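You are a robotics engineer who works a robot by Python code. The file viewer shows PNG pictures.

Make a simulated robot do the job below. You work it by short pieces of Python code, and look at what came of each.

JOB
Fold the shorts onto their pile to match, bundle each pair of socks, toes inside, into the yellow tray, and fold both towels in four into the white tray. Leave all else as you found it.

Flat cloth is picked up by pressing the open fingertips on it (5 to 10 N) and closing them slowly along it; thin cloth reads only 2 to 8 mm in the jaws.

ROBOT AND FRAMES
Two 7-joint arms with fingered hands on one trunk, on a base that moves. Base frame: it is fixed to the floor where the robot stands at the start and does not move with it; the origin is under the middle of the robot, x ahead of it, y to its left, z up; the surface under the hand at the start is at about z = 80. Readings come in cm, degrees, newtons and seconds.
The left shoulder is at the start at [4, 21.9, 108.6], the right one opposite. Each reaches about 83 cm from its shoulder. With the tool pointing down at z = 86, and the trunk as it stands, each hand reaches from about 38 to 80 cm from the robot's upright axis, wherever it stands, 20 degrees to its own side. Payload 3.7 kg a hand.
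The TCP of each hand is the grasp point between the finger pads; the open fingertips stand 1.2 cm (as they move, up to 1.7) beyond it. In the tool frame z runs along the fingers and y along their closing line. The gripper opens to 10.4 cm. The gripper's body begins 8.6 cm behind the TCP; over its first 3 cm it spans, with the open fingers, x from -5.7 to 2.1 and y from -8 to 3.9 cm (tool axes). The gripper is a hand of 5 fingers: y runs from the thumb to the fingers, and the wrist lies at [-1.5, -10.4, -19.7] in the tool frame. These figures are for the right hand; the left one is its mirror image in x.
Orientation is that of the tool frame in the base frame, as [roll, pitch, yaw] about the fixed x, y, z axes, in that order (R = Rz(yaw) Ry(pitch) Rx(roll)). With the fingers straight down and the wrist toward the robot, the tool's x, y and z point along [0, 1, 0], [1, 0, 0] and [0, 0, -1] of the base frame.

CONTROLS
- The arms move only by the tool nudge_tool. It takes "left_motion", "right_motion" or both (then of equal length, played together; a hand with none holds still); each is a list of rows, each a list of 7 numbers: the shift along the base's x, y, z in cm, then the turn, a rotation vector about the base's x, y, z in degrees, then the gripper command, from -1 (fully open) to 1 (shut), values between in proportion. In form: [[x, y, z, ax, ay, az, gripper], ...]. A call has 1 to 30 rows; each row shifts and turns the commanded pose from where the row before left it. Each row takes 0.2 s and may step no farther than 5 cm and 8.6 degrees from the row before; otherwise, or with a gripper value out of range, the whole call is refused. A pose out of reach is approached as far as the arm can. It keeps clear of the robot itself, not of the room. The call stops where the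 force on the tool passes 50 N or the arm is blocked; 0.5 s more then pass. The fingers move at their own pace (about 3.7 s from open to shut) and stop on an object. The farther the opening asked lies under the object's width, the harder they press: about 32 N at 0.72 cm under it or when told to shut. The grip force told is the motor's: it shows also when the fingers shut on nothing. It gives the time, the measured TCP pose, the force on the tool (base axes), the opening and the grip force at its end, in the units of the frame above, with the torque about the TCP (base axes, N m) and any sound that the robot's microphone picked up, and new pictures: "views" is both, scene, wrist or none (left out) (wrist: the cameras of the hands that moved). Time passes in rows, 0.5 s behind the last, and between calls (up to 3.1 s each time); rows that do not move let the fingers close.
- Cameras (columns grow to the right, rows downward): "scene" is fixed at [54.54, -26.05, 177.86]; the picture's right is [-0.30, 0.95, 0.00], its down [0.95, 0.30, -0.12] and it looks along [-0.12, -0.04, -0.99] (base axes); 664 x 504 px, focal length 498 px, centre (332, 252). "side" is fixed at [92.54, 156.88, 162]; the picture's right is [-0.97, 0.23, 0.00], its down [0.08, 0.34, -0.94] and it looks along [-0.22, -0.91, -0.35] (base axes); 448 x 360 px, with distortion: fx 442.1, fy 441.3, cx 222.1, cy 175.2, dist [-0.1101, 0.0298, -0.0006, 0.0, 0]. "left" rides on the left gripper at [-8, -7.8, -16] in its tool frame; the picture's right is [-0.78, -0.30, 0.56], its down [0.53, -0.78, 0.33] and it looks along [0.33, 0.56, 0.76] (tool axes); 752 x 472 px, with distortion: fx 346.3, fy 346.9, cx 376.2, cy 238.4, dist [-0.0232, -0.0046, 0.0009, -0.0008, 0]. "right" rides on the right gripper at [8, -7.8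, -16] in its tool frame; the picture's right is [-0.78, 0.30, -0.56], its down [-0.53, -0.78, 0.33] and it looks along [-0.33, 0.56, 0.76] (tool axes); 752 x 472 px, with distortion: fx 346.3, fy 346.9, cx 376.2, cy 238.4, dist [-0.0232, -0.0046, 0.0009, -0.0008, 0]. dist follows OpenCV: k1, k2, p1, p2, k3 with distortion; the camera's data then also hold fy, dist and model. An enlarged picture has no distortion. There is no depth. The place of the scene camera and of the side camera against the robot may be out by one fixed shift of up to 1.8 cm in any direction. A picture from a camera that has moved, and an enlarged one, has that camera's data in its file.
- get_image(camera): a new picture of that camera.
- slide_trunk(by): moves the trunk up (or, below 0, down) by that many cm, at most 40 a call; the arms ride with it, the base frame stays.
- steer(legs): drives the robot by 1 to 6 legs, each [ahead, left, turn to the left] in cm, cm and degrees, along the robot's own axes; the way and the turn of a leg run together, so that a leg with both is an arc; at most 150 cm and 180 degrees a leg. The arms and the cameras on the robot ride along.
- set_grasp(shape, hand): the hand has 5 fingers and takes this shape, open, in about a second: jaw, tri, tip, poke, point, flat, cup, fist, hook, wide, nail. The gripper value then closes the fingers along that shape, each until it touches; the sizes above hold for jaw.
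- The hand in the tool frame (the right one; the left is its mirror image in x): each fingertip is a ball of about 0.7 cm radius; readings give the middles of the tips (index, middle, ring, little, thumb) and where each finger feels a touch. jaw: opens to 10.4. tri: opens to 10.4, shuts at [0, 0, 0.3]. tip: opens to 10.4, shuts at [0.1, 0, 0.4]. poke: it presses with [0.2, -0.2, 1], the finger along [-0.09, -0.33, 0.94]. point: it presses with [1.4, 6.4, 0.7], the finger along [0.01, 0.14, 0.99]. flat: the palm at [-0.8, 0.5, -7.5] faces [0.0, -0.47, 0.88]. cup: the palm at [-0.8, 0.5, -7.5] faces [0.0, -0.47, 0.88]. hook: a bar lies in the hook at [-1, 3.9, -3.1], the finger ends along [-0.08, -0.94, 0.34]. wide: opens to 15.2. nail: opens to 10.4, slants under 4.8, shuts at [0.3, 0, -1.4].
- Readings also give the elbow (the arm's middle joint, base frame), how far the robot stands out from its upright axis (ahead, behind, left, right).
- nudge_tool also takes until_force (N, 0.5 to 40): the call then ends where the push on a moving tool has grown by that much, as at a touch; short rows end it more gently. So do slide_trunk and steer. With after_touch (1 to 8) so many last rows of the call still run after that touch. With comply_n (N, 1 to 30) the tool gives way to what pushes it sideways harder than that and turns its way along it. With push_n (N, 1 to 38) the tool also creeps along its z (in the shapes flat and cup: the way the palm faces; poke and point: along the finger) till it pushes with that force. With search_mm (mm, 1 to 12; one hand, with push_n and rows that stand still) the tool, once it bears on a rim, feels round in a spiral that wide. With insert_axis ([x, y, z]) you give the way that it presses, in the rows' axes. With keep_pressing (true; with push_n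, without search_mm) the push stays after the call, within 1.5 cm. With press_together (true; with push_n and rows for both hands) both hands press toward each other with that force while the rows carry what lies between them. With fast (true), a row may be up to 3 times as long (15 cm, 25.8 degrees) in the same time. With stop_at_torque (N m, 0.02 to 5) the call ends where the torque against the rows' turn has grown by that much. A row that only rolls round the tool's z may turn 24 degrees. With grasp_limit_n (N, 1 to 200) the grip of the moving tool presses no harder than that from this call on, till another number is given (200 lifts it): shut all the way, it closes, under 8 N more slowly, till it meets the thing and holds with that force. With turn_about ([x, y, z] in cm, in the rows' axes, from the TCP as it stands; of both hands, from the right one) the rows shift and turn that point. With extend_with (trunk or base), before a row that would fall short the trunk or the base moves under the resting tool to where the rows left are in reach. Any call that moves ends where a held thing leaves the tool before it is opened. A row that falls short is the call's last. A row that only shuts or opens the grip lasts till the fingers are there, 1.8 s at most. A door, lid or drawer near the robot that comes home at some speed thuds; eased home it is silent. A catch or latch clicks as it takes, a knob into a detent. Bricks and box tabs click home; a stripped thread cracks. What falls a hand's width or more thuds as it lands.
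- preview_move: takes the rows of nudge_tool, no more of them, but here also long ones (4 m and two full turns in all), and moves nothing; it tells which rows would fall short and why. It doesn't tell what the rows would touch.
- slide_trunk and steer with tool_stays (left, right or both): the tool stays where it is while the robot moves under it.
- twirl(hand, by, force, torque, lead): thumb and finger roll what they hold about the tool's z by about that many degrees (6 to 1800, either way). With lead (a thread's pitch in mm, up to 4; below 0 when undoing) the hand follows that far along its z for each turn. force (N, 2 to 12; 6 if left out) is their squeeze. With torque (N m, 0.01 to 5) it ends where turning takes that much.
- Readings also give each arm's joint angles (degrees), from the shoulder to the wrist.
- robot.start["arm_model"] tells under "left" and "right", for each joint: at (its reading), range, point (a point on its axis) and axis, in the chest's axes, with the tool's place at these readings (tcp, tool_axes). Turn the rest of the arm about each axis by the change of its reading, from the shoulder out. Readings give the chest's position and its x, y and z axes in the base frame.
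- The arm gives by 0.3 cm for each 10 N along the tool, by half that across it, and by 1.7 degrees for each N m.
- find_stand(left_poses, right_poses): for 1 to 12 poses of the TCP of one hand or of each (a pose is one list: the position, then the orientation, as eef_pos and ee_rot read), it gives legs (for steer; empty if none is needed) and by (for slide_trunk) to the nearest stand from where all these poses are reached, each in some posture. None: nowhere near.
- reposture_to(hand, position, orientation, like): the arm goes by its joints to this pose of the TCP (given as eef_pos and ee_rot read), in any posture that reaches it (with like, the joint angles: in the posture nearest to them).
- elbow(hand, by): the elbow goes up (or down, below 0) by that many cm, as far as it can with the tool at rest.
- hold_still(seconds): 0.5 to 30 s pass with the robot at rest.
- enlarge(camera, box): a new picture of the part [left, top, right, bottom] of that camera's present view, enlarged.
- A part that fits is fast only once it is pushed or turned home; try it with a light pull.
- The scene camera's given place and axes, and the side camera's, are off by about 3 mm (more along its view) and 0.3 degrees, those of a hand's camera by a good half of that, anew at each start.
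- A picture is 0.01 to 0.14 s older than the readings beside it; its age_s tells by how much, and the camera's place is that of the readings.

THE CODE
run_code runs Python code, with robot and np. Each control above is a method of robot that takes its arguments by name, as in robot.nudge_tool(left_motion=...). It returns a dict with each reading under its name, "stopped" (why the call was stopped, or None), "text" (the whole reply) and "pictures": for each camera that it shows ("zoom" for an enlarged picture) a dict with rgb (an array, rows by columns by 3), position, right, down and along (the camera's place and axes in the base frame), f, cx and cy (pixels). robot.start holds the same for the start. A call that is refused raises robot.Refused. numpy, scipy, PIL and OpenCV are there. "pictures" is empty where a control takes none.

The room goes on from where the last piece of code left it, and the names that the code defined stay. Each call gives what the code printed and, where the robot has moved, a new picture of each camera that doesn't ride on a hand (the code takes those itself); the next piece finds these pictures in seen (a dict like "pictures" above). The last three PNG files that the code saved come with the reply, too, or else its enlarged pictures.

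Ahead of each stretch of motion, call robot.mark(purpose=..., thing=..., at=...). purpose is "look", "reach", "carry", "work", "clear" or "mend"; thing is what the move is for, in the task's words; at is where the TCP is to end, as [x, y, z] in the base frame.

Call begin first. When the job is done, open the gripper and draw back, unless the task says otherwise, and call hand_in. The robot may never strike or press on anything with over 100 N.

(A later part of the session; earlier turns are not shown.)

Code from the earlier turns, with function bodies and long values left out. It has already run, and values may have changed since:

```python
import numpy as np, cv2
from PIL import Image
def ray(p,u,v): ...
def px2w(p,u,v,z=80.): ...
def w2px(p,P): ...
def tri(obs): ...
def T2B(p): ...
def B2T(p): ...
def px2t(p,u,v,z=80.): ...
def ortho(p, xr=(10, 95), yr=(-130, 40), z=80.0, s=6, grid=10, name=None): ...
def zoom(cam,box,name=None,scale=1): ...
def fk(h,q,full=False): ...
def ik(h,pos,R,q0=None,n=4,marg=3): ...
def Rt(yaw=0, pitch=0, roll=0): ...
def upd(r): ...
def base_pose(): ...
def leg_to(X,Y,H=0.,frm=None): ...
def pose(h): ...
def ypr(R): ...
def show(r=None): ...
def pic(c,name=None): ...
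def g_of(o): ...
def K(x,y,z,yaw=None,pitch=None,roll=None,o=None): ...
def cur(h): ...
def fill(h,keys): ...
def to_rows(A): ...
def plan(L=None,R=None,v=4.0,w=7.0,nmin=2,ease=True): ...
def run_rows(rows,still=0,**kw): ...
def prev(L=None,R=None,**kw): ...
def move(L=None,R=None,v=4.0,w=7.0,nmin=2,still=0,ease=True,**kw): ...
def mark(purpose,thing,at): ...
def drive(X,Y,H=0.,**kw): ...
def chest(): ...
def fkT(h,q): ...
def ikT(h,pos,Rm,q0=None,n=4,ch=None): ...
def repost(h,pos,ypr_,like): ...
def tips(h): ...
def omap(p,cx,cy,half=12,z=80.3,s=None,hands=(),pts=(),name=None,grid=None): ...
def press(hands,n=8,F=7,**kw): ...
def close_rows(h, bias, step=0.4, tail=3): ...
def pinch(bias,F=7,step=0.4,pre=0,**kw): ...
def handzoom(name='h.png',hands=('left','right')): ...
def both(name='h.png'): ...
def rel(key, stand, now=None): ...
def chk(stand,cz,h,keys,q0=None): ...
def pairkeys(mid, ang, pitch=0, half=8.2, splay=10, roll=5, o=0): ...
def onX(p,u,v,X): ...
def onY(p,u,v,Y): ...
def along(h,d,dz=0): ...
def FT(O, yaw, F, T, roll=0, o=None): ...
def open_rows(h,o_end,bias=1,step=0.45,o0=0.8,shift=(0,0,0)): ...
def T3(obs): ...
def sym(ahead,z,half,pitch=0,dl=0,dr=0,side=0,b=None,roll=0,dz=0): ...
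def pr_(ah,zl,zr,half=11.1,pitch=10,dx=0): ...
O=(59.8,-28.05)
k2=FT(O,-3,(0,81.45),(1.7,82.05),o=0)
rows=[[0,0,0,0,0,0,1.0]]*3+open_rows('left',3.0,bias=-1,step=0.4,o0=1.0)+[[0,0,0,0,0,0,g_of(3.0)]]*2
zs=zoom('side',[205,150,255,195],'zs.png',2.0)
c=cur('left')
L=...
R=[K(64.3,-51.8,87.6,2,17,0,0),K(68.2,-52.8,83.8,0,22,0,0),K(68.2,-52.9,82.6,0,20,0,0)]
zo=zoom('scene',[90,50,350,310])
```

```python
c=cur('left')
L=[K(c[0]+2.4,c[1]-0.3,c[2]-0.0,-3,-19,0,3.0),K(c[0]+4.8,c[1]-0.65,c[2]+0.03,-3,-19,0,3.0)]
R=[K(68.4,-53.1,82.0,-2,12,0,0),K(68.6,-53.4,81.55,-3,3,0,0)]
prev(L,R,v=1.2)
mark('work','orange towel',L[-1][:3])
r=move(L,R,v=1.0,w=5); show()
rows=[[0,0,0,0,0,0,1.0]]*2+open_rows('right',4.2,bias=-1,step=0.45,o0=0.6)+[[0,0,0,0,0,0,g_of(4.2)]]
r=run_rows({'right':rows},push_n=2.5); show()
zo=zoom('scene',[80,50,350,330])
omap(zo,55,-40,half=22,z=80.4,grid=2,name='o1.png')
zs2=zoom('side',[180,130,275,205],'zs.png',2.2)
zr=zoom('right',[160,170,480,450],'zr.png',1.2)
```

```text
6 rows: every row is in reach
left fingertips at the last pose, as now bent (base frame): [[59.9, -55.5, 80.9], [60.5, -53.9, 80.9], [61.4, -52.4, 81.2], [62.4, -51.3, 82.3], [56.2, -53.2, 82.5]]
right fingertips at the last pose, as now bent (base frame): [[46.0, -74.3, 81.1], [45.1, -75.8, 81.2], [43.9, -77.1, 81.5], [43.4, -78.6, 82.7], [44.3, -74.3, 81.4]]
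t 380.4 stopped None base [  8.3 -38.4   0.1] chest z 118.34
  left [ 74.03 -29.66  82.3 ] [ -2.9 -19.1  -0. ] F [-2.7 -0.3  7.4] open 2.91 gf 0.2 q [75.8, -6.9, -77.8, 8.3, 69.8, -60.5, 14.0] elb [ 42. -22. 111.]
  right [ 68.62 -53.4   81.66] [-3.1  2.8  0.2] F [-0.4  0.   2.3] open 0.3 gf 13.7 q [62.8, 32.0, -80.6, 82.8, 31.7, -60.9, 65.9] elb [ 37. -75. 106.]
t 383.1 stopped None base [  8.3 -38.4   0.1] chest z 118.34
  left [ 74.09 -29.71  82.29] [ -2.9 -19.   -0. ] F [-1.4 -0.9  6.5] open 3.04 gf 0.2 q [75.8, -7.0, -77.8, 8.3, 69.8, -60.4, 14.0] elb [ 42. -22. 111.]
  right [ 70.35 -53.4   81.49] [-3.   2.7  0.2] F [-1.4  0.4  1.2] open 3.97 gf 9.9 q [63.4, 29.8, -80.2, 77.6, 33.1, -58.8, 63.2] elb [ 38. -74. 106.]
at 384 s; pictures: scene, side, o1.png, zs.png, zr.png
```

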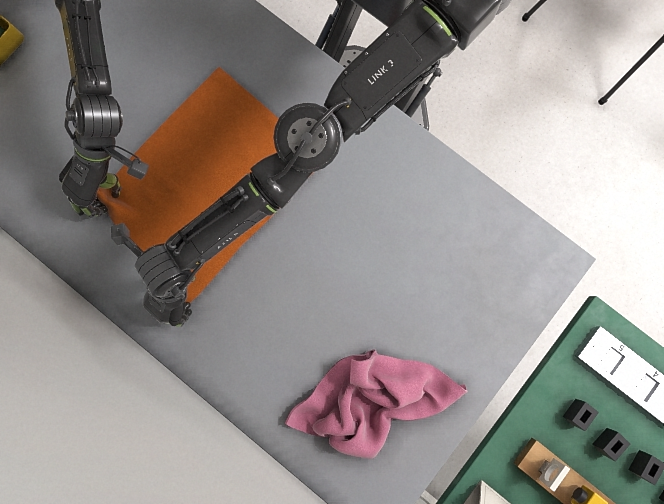

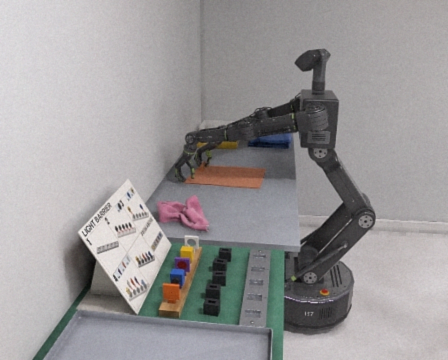

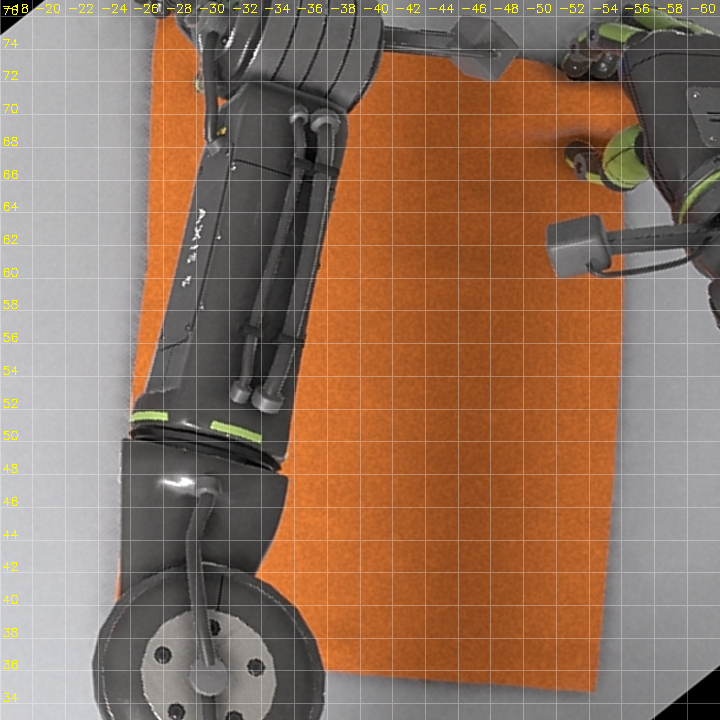

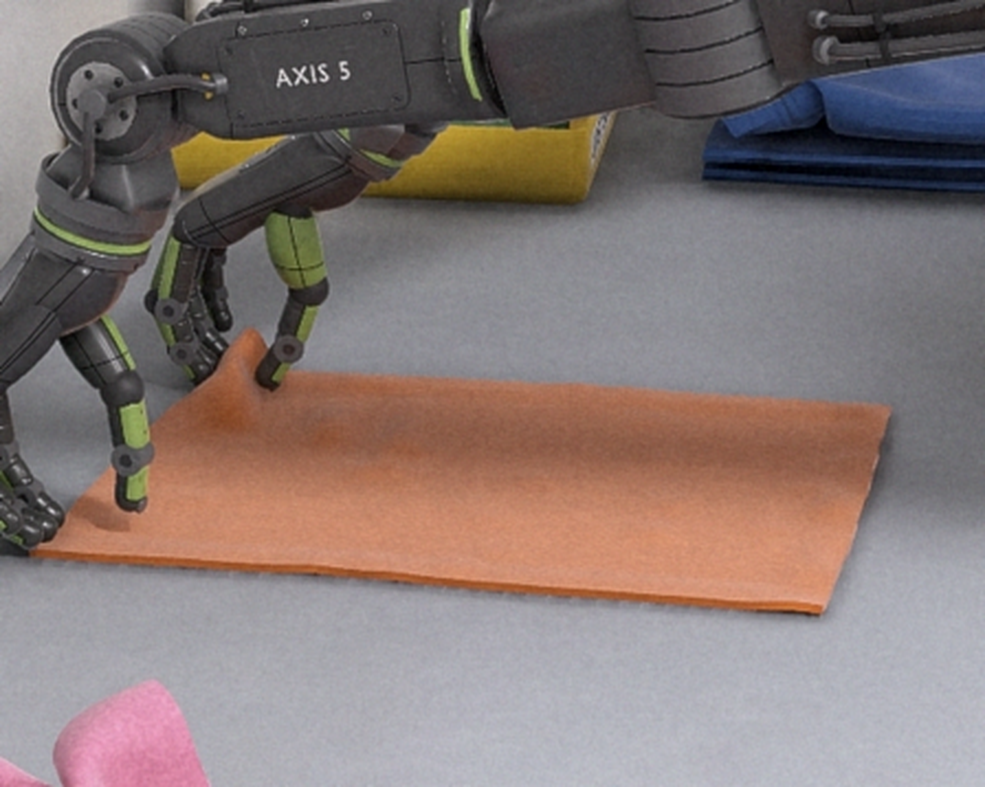

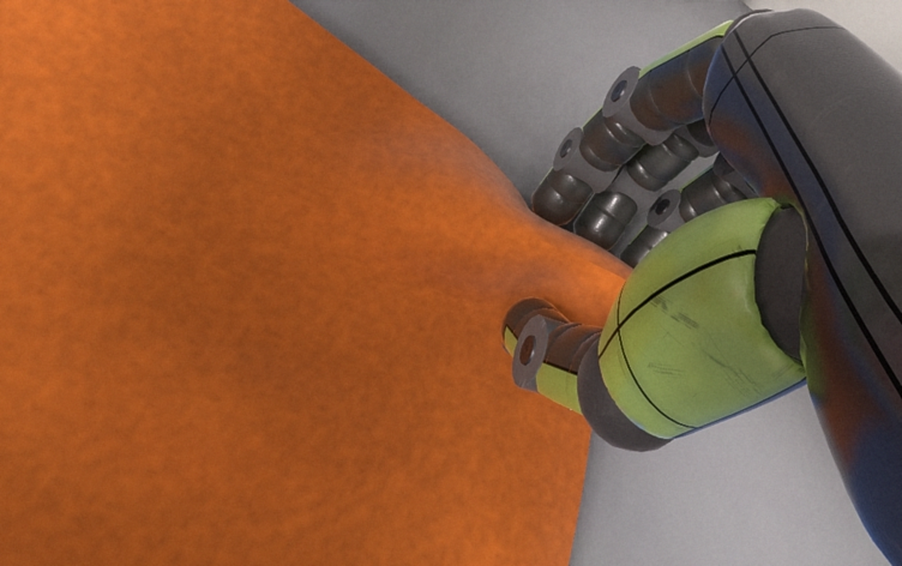

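```python
b=base_pose()
chk(b,118.4,'left',[K(44,-40,81.3,-93,3,0),K(44,-40,98,-93,3,0),K(44,-52,82,-93,-25,0),K(44,-28,82,-93,25,0)],[70,35,-70,100,60,-70,20])
chk(b,118.4,'right',[K(67,-41,81.3,87,3,0),K(67,-41,98,87,3,0),K(67,-53,82,87,25,0),K(67,-29,82,87,-25,0)],[70,35,-70,80,60,-70,20])
L=[K(72.5,-29.3,86,-6,-12,0,3.5),K(60,-25,92,-30,0,0,4.5),K(50,-24,93,-55,3,0,5)]
R=[K(70.3,-53.4,85.5,-2,3,0,4.5),K(69.5,-54,91,22,3,0,5),K(68.5,-53,93,48,3,0,5)]
prev(L,R)
```

```text
left [44, -40, 81.3, -93, 3, 0] err 0.0 [ 53.  31. -78. 105.  75. -53. -28.] elb [ 35.  -2. 102.]
left [44, -40, 98, -93, 3, 0] err 0.0 [ 70.  31. -69. 115.  88. -67. -15.] elb [ 39.  -1. 109.]
left [44, -52, 82, -93, -25, 0] err 0.0 [ 67.  -7. -90.  77.  69. -76.  -9.] elb [ 41. -22. 106.]
left [44, -28, 82, -93, 25, 0] err 0.0 [ 27.  50. -49. 101. 112. -55. -77.] elb [ 23.   7. 100.]
right [67, -41, 81.3, 87, 3, 0] err 0.0 [ 63.   8. -61.  37.  94. -67. -73.] elb [ 41. -63. 105.]
right [67, -41, 98, 87, 3, 0] err 0.0 [ 76.  15. -60.  54.  95. -78. -55.] elb [ 43. -66. 112.]
right [67, -53, 82, 87, 25, 0] err 0.0 [  62.   16.  -44.   16.  110.  -83. -105.] elb [ 40. -67. 105.]
right [67, -29, 82, 87, -25, 0] err 2.89 [ 75. -20. -90.  14.  91. -65. -55.] elb [ 40. -47. 111.]
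10 rows: every row is in reach
left fingertips at the last pose, as now bent (base frame): [[37.8, -42.4, 92.4], [39.4, -42.0, 92.4], [41.1, -41.7, 92.8], [42.5, -41.5, 94.0], [37.3, -37.9, 92.3]]
right fingertips at the last pose, as now bent (base frame): [[46.3, -72.7, 92.8], [47.1, -74.2, 92.8], [47.5, -75.8, 93.1], [48.4, -77.2, 94.3], [43.3, -74.9, 92.8]]
at 384 s; pictures: scene, side
```

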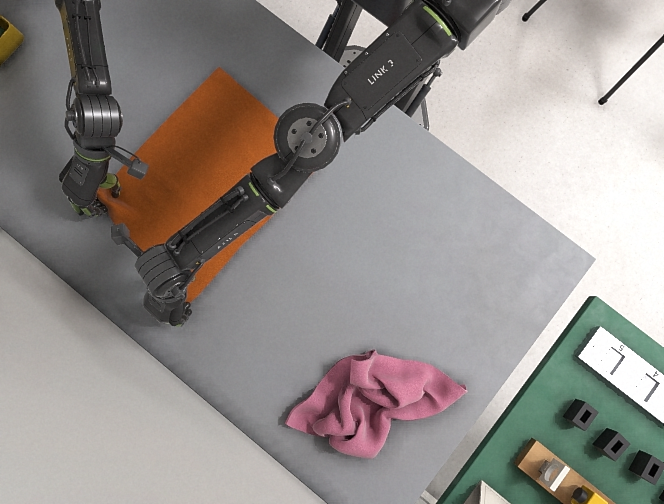

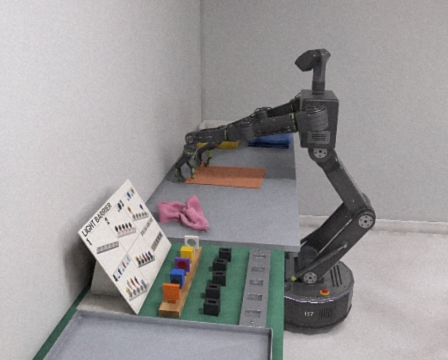

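```python
mark('reach','orange towel',[44,-40,81.3])
r=move(L,R,v=3.5,w=8); show()
ps=pic('scene'); zo=zoom('scene',[80,50,350,330])
pl=pic('left'); pr=pic('right')
a=omap(zo,55,-40,half=23,z=80.5,grid=2,s=14); b_=omap(pl,55,-40,half=23,z=80.5,grid=2,s=14); c_=omap(pr,55,-40,half=23,z=80.5,grid=2,s=14)
Image.fromarray(a).resize((900,900)).save('o1.png'); Image.fromarray(np.hstack([b_,c_])).save('o2.png')
```

```text
t 386.9 stopped None base [  8.3 -38.4   0.1] chest z 118.4
  left [ 49.73 -23.78  92.69] [-55.3   2.8  -0. ] F [-0.7 -0.6  0.3] open 4.94 gf 0.1 q [71.5, 62.3, -81.5, 122.5, 74.7, -48.2, 5.9] elb [ 28.  11. 114.]
  right [ 68.59 -52.95  93.  ] [47.9  3.2  0. ] F [-0.6 -0.  -0.1] open 4.83 gf 0.1 q [73.5, 38.9, -74.3, 78.0, 85.0, -52.7, -13.4] elb [ 37. -79. 112.]
at 387 s; pictures: scene, side, o1.png, o2.png
```

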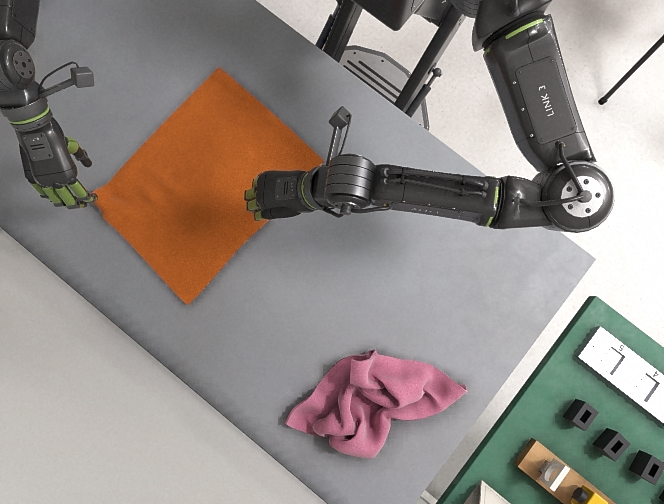

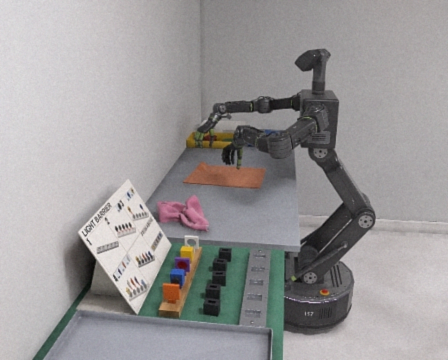

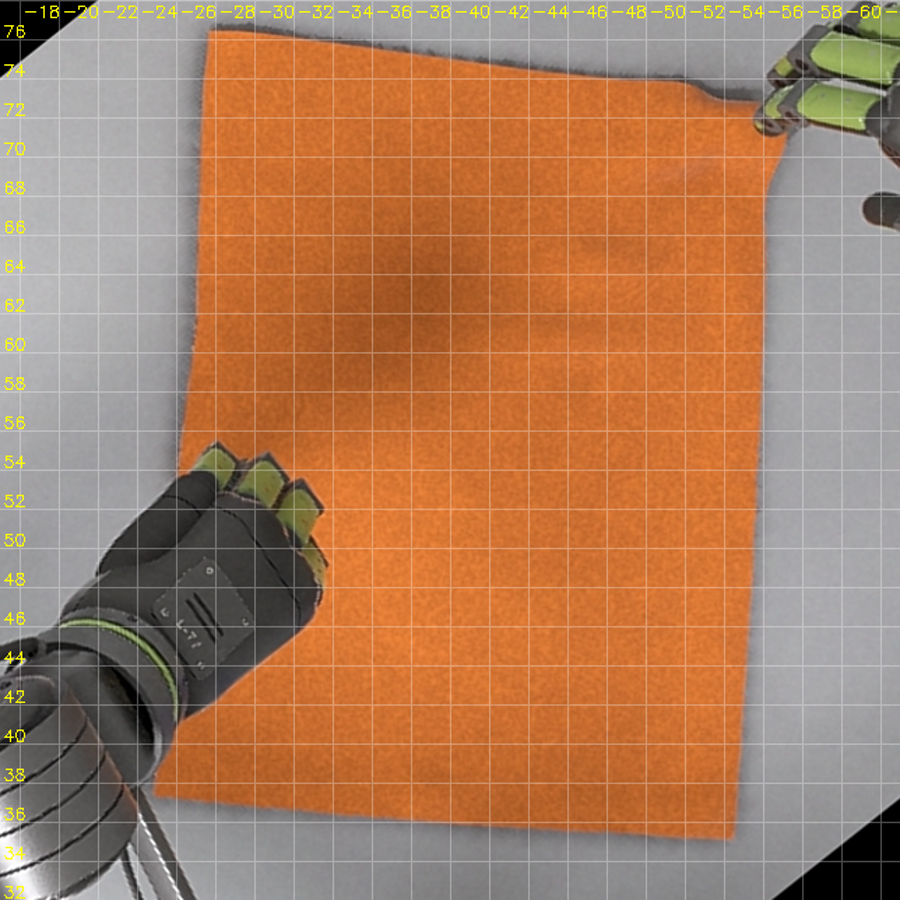

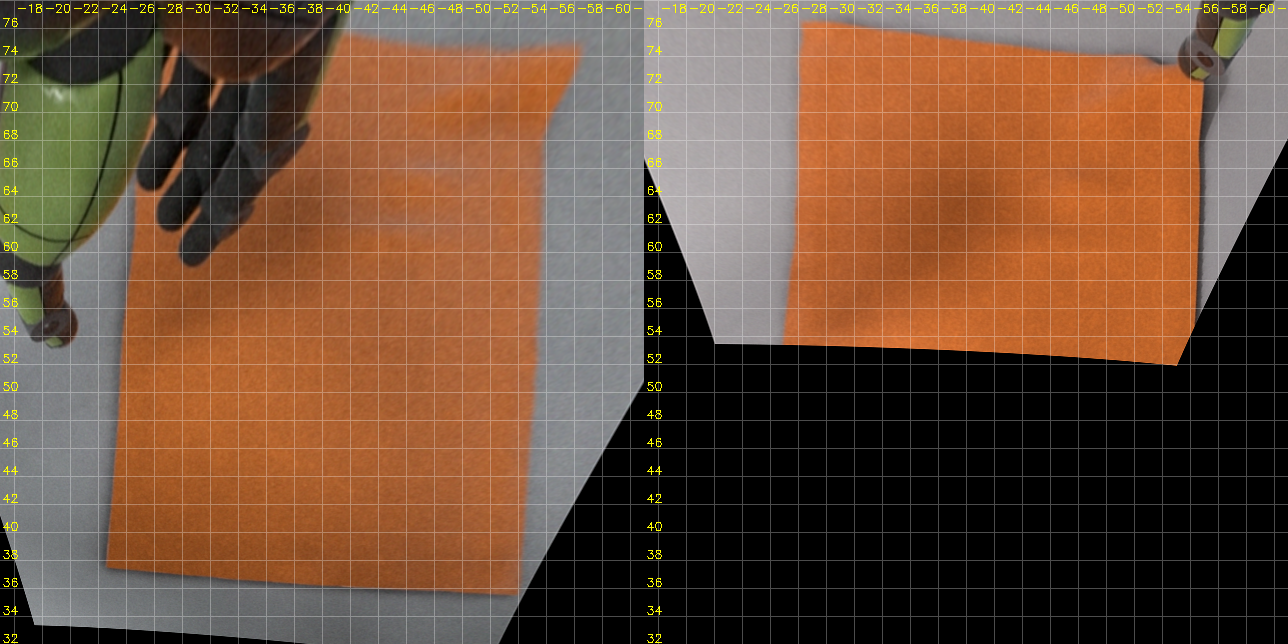

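```python
L=[K(46,-35,88,-82,3,0,5),K(44.6,-39.9,83,-93.7,3,0,5)]
R=[K(66.3,-45.5,88,75,3,0,5),K(65.3,-42.1,83,86.3,3,0,5)]
prev(L,R)
mark('reach','orange towel',L[-1][:3])
r=move(L,R,v=3,w=8); show()
pl=pic('left'); pr=pic('right'); zo=zoom('scene',[80,50,350,330])
b_=omap(pl,52,-40,half=18,z=80.5,grid=2,s=18,hands=['left']); c_=omap(pr,64,-42,half=18,z=80.5,grid=2,s=18,hands=['right'])
Image.fromarray(np.hstack([b_,c_])).save('o2.png')
print(tips('left').round(2),tips('right').round(2))
```

```text
7 rows: every row is in reach
left fingertips at the last pose, as now bent (base frame): [[25.4, -55.9, 82.8], [26.9, -56.7, 82.8], [28.5, -57.3, 83.2], [29.7, -58.1, 84.4], [28.6, -50.3, 82.5]]
right fingertips at the last pose, as now bent (base frame): [[46.5, -59.7, 82.7], [48.1, -60.4, 82.8], [49.5, -61.1, 83.2], [51.0, -61.6, 84.4], [44.4, -65.7, 82.5]]
t 389.0 stopped None base [  8.3 -38.4   0.1] chest z 118.39
  left [ 44.63 -39.91  83.02] [-93.5   3.    0. ] F [-0.5 -0.6  0.7] open 4.94 gf 0.1 q [65.1, 32.6, -90.3, 106.2, 82.3, -45.6, -26.0] elb [ 37.  -1. 107.]
  right [ 65.26 -42.13  82.95] [86.3  3.  -0.2] F [-0.9 -0.  -0.2] open 4.83 gf 0.0 q [65.2, 17.8, -71.3, 53.7, 100.0, -62.1, -63.7] elb [ 40. -68. 106.]
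[[ 43.83 -42.97  82.77]
 [ 45.54 -43.16  82.78]
 [ 47.19 -43.29  83.27]
 [ 48.64 -43.59  84.38]
 [ 44.85 -36.68  82.53]] [[ 64.83 -38.92  82.7 ]
 [ 66.5  -38.91  82.67]
 [ 68.12 -39.22  83.16]
 [ 69.79 -39.03  84.3 ]
 [ 65.05 -45.27  82.48]]
at 389 s; pictures: scene, side, o2.png
```

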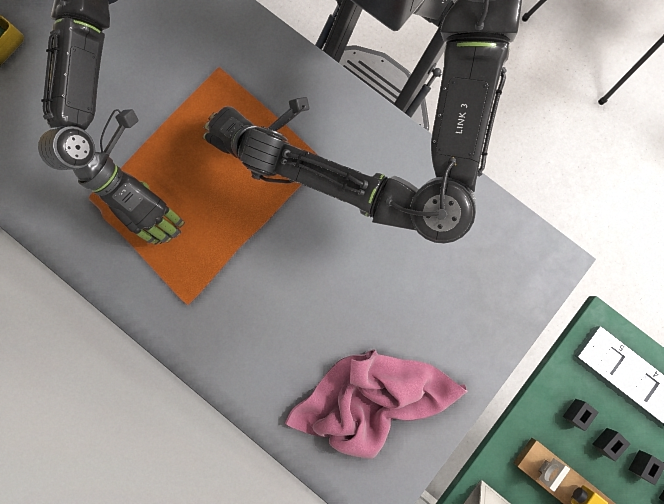

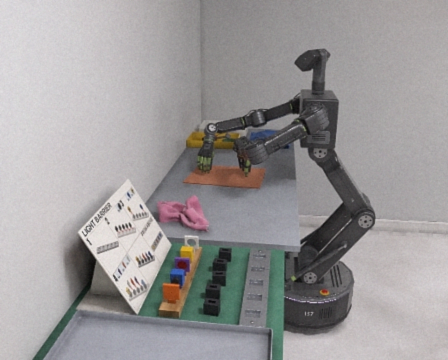

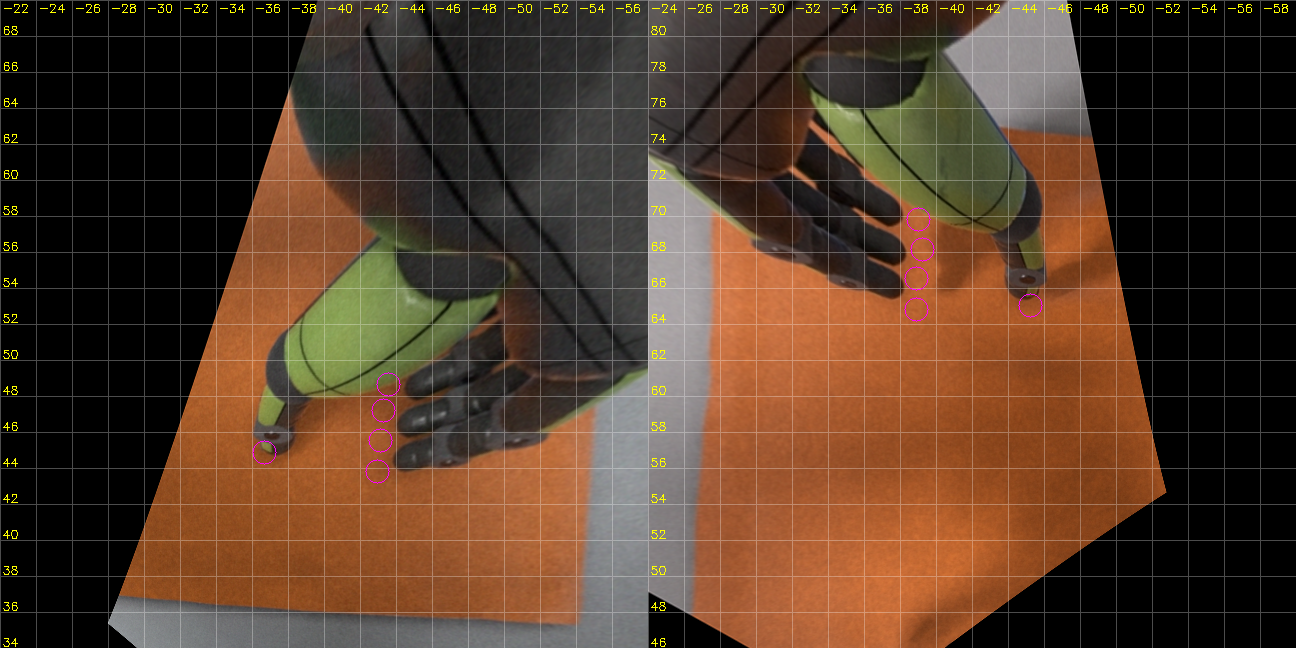

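```python
mark('reach','orange towel',[44.6,-40.1,81.3])
r=move([K(44.6,-40.1,82.0,-93.7,2.5,0,5)],[K(65.3,-42.15,82.0,86.3,2.5,0,5)],v=1.5,ease=False)
r=pinch({'left':0,'right':0},F=7,step=0.35,pre=5,grasp_limit_n=12); show()
zo=zoom('scene',[80,50,350,330]); omap(zo,55,-40,half=23,z=80.5,grid=2,s=18,name='o1.png')
zs2=zoom('side',[180,135,275,205],'zs.png',2.2)
a=zoom('left',[300,170,620,450]); b_=zoom('right',[132,170,452,450]); Image.fromarray(np.hstack([a['rgb'],b_['rgb']])).save('b.png')
```

```text
t 398.2 stopped None base [  8.3 -38.4   0.1] chest z 118.41
  left [ 44.57 -40.24  81.4 ] [-93.5   2.7  -0.1] F [-1.2 -0.9  7.1] open 1.28 gf 12.3 q [64.4, 31.3, -92.0, 103.8, 82.0, -44.0, -27.1] elb [ 37.  -2. 106.]
  right [ 65.35 -42.06  81.21] [86.2  2.9 -0.1] F [-0.5  0.5  7.3] open 1.12 gf 12.5 q [64.6, 16.1, -72.6, 49.6, 101.7, -61.0, -66.8] elb [ 40. -67. 106.]
at 398 s; pictures: scene, side, o1.png, zs.png, b.png
```

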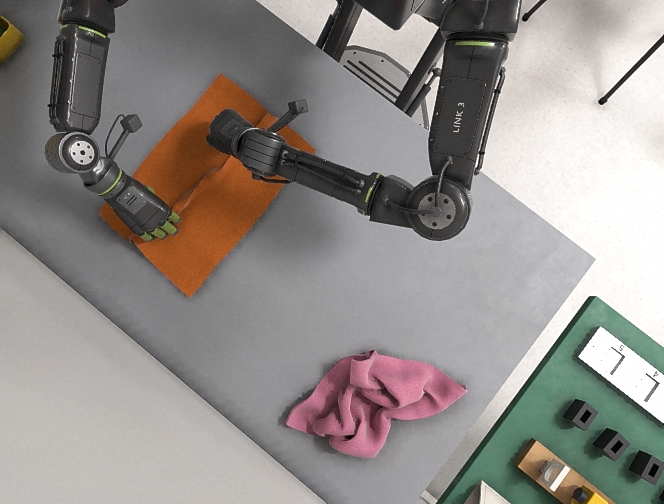

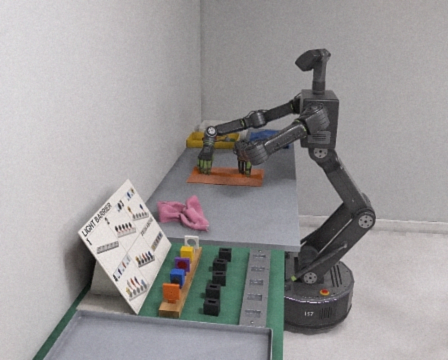

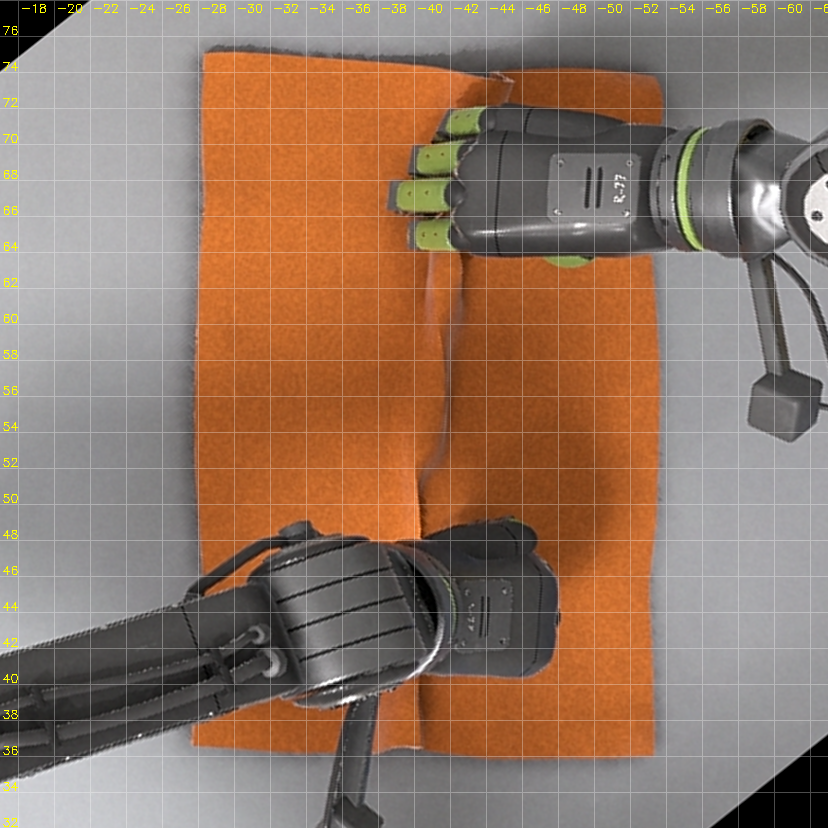

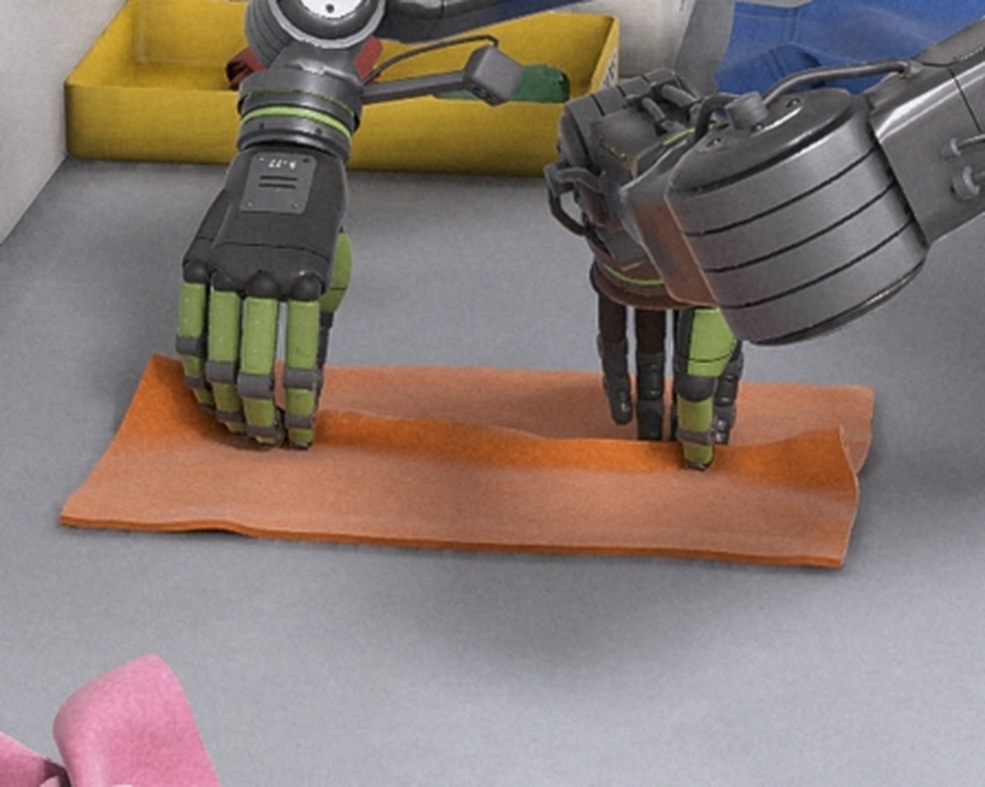

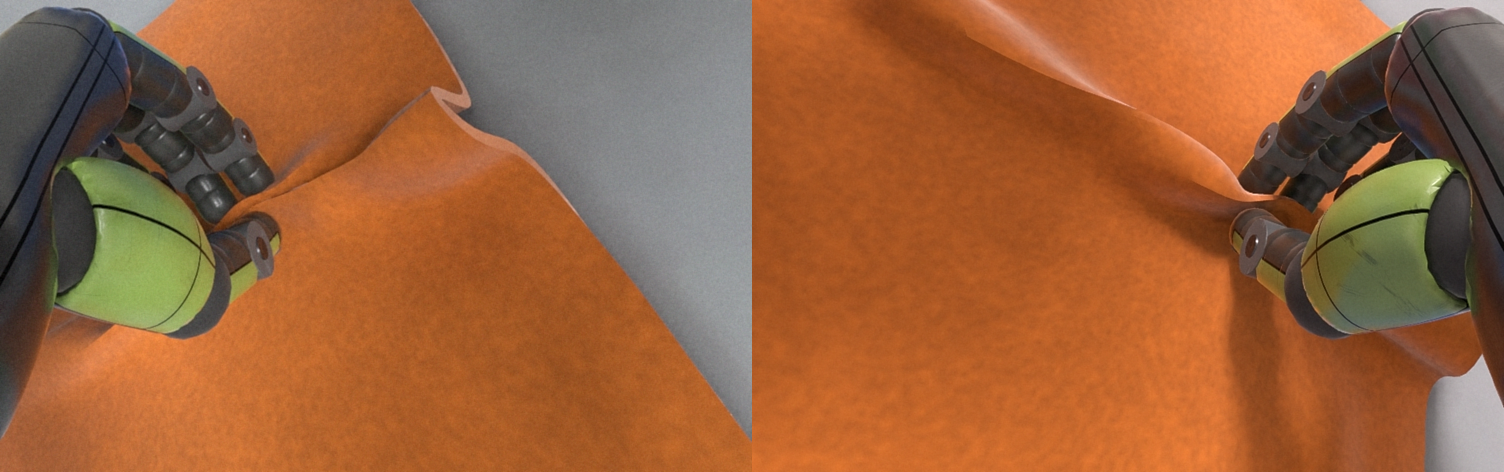

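```python
L=[K(44.4,-39.8,85,-93.5,2,0,0),K(43.2,-37.3,95.8,-91,-8,0,0)]
R=[K(65.2,-41.6,85,86.5,2,0,0),K(64.15,-37.7,95.8,89,8,0,0)]
prev(L,R,v=2)
mark('work','orange towel',L[-1][:3])
r=move(L,R,v=2,w=6,still=2); show()
zs2=zoom('side',[185,130,275,200],'zs.png',2.2)
pl=pic('left'); pr=pic('right'); Image.fromarray(np.vstack([pl['rgb'],pr['rgb']])).save('b.png')
```

```text
9 rows: every row is in reach
left fingertips at the last pose, as now bent (base frame): [[25.9, -51.2, 95.0], [27.5, -51.7, 95.0], [29.2, -52.1, 95.3], [30.4, -52.9, 96.5], [27.1, -49.6, 95.5]]
right fingertips at the last pose, as now bent (base frame): [[46.1, -56.8, 95.2], [47.7, -57.5, 95.2], [49.0, -58.5, 95.5], [50.5, -59.2, 96.7], [45.9, -58.6, 95.2]]
t 400.6 stopped None base [  8.3 -38.4   0.1] chest z 118.38
  left [ 43.13 -37.19  95.47] [-91.3  -8.3  -0.2] F [-1.1 -1.2  0.1] open 1.06 gf 12.2 q [83.6, 33.0, -86.4, 117.5, 89.2, -64.2, -7.9] elb [ 40.  -1. 116.]
  right [ 64.08 -37.82  95.39] [89.1  7.9  0.1] F [-0.9  0.3 -0.4] open 1.07 gf 11.7 q [74.3, 18.7, -69.2, 63.7, 104.3, -67.4, -53.0] elb [ 42. -69. 111.]
at 401 s; pictures: scene, side, zs.png, b.png
```

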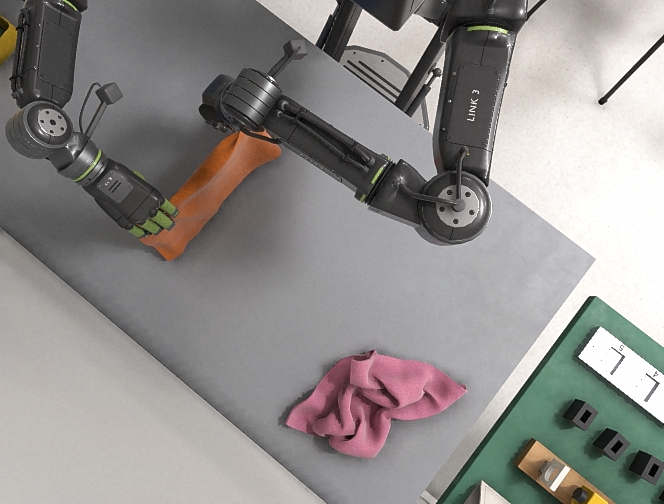

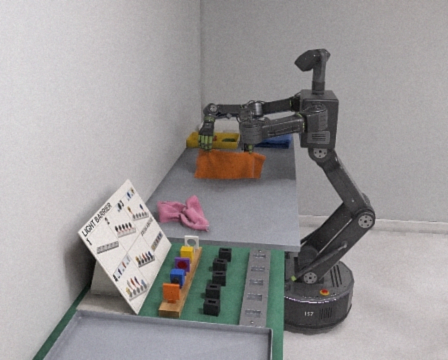

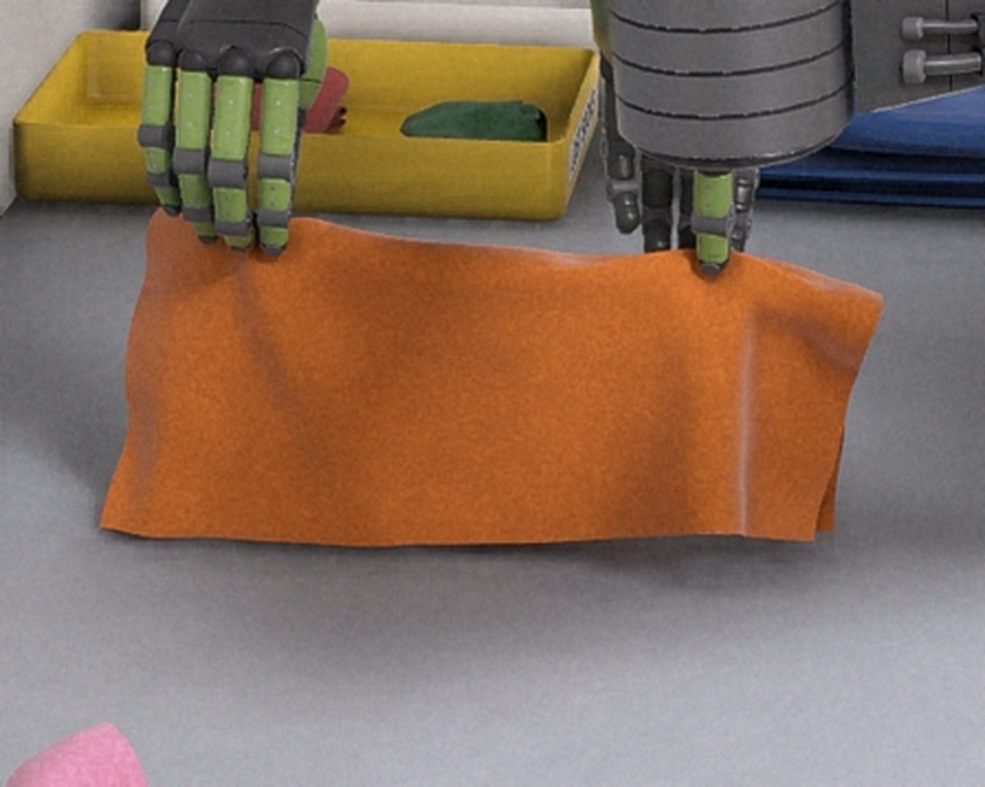

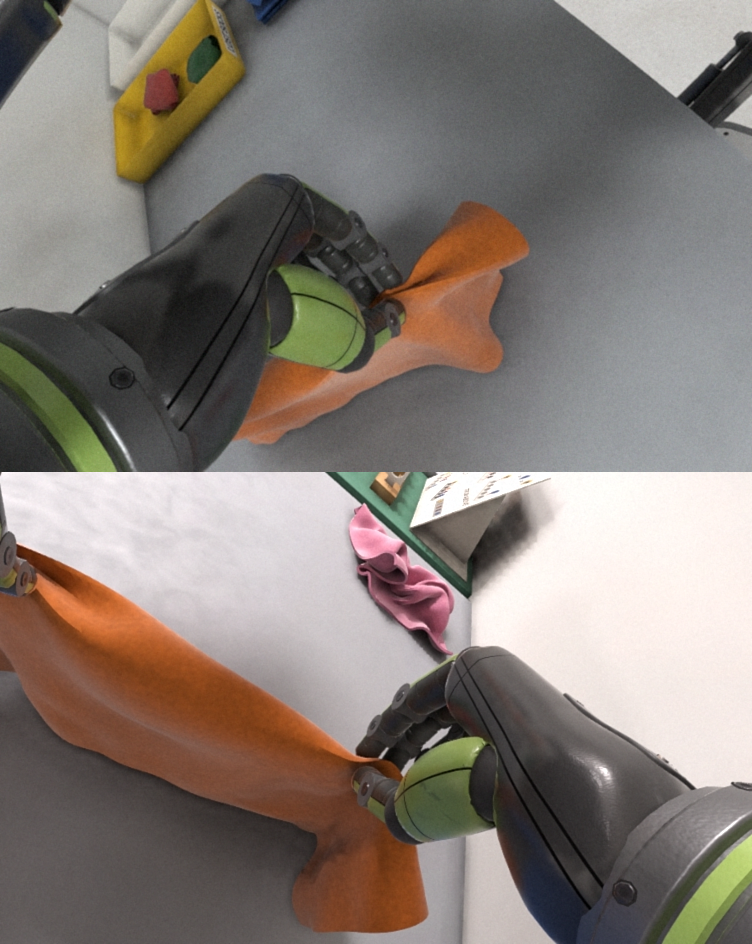

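```python
z1=zoom('right',[220,240,500,472],'z1.png',1.2)
z2=zoom('left',[350,170,600,400],'z2.png',1.2)
zo=zoom('scene',[100,80,320,290]); omap(zo,54,-40,half=22,z=82,grid=2,s=18,name='o1.png')
for uv in [(295,395),(330,458),(425,445),(318,362),(80,272)]:
    print(uv,px2t(pr,*uv,81.5).round(1))
```

```text
(295, 395) [ 67.2 -40.   81.5]
(330, 458) [ 71.9 -43.4  81.5]
(425, 445) [ 81.8 -39.6  81.5]
(318, 362) [ 68.3 -36.8  81.5]
(80, 272) [ 49.4 -38.3  81.5]
at 403 s; pictures: z1.png, z2.png, o1.png
```

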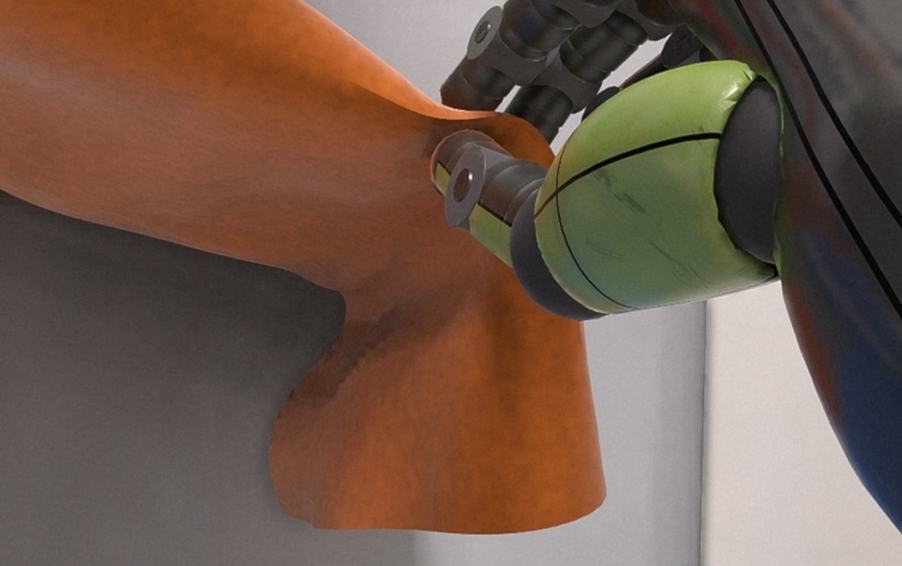

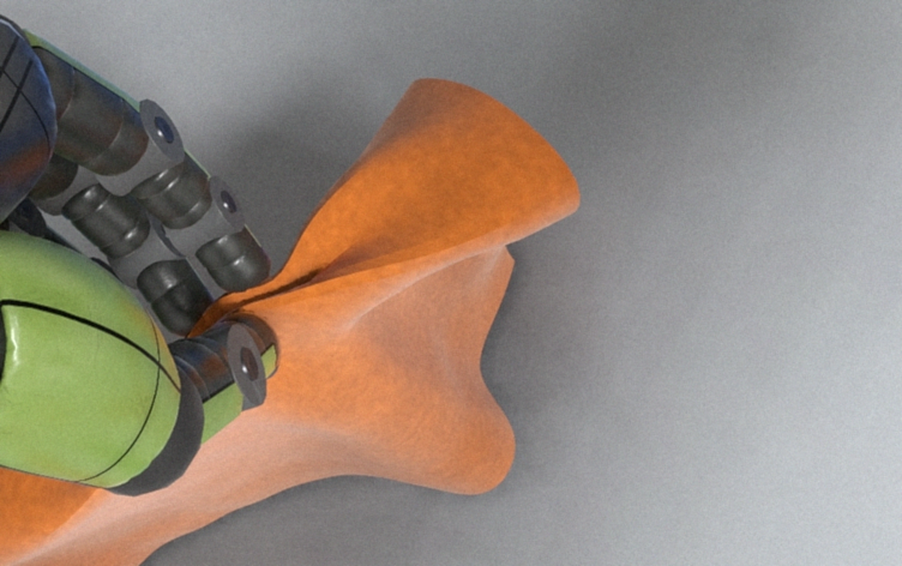

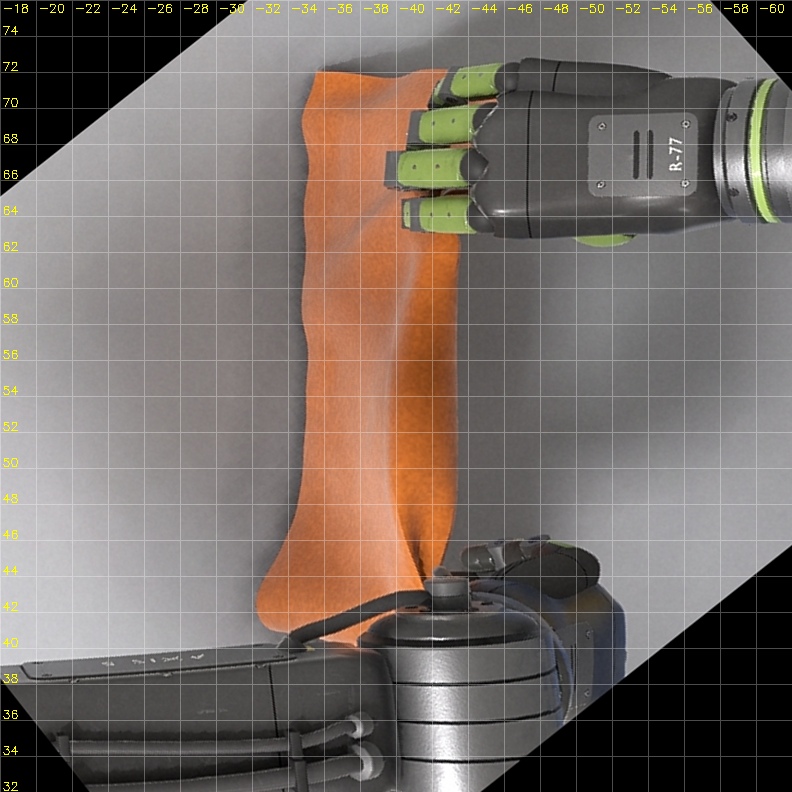

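```python
def two(x,y,z,p): return K(x,y+0.3,z,-91,-p,0,0),K(x+21,y-0.3,z,89,p,0,0)
ks=[two(42.2,-41.3,93.6,14),two(41.3,-46.5,88.6,22),two(41.2,-51.3,83.8,26),two(41.2,-52.2,82.6,26)]
L=[k[0] for k in ks]; R=[k[1] for k in ks]
prev(L,R,v=1.8)
mark('work','orange towel',L[-1][:3])
r=move(L,R,v=1.8,w=6,still=1); show()
zs2=zoom('side',[185,135,275,200],'zs.png',2.2)
zo=zoom('scene',[100,30,330,270]); omap(zo,53,-44,half=22,z=81,grid=2,s=18,name='o1.png')
pl=pic('left'); pr=pic('right'); Image.fromarray(np.vstack([pl['rgb'],pr['rgb']])).save('b.png')
```

```text
13 rows: every row is in reach
left fingertips at the last pose, as now bent (base frame): [[18.9, -63.9, 81.8], [20.5, -64.4, 81.9], [22.2, -64.9, 82.3], [23.2, -66.1, 83.3], [20.0, -62.6, 82.8]]
right fingertips at the last pose, as now bent (base frame): [[39.1, -69.9, 82.8], [40.6, -70.6, 82.9], [41.9, -71.7, 83.0], [43.3, -72.6, 84.1], [38.8, -71.6, 82.4]]
t 406.9 stopped None base [  8.3 -38.4   0.1] chest z 118.48
  left [ 41.25 -51.96  82.66] [-91.1 -25.8   0.1] F [-0.8 -1.2  1. ] open 1.04 gf 11.3 q [69.9, -6.0, -94.0, 84.5, 69.9, -75.1, 0.8] elb [ 42. -22. 108.]
  right [ 62.21 -52.53  82.6 ] [89.1 25.8  0.1] F [-0.9  0.3  0.6] open 1.06 gf 12.0 q [52.1, 31.4, -55.2, 51.8, 122.0, -72.5, -92.7] elb [ 35. -75. 102.]
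at 407 s; pictures: scene, side, zs.png, o1.png, b.png
```

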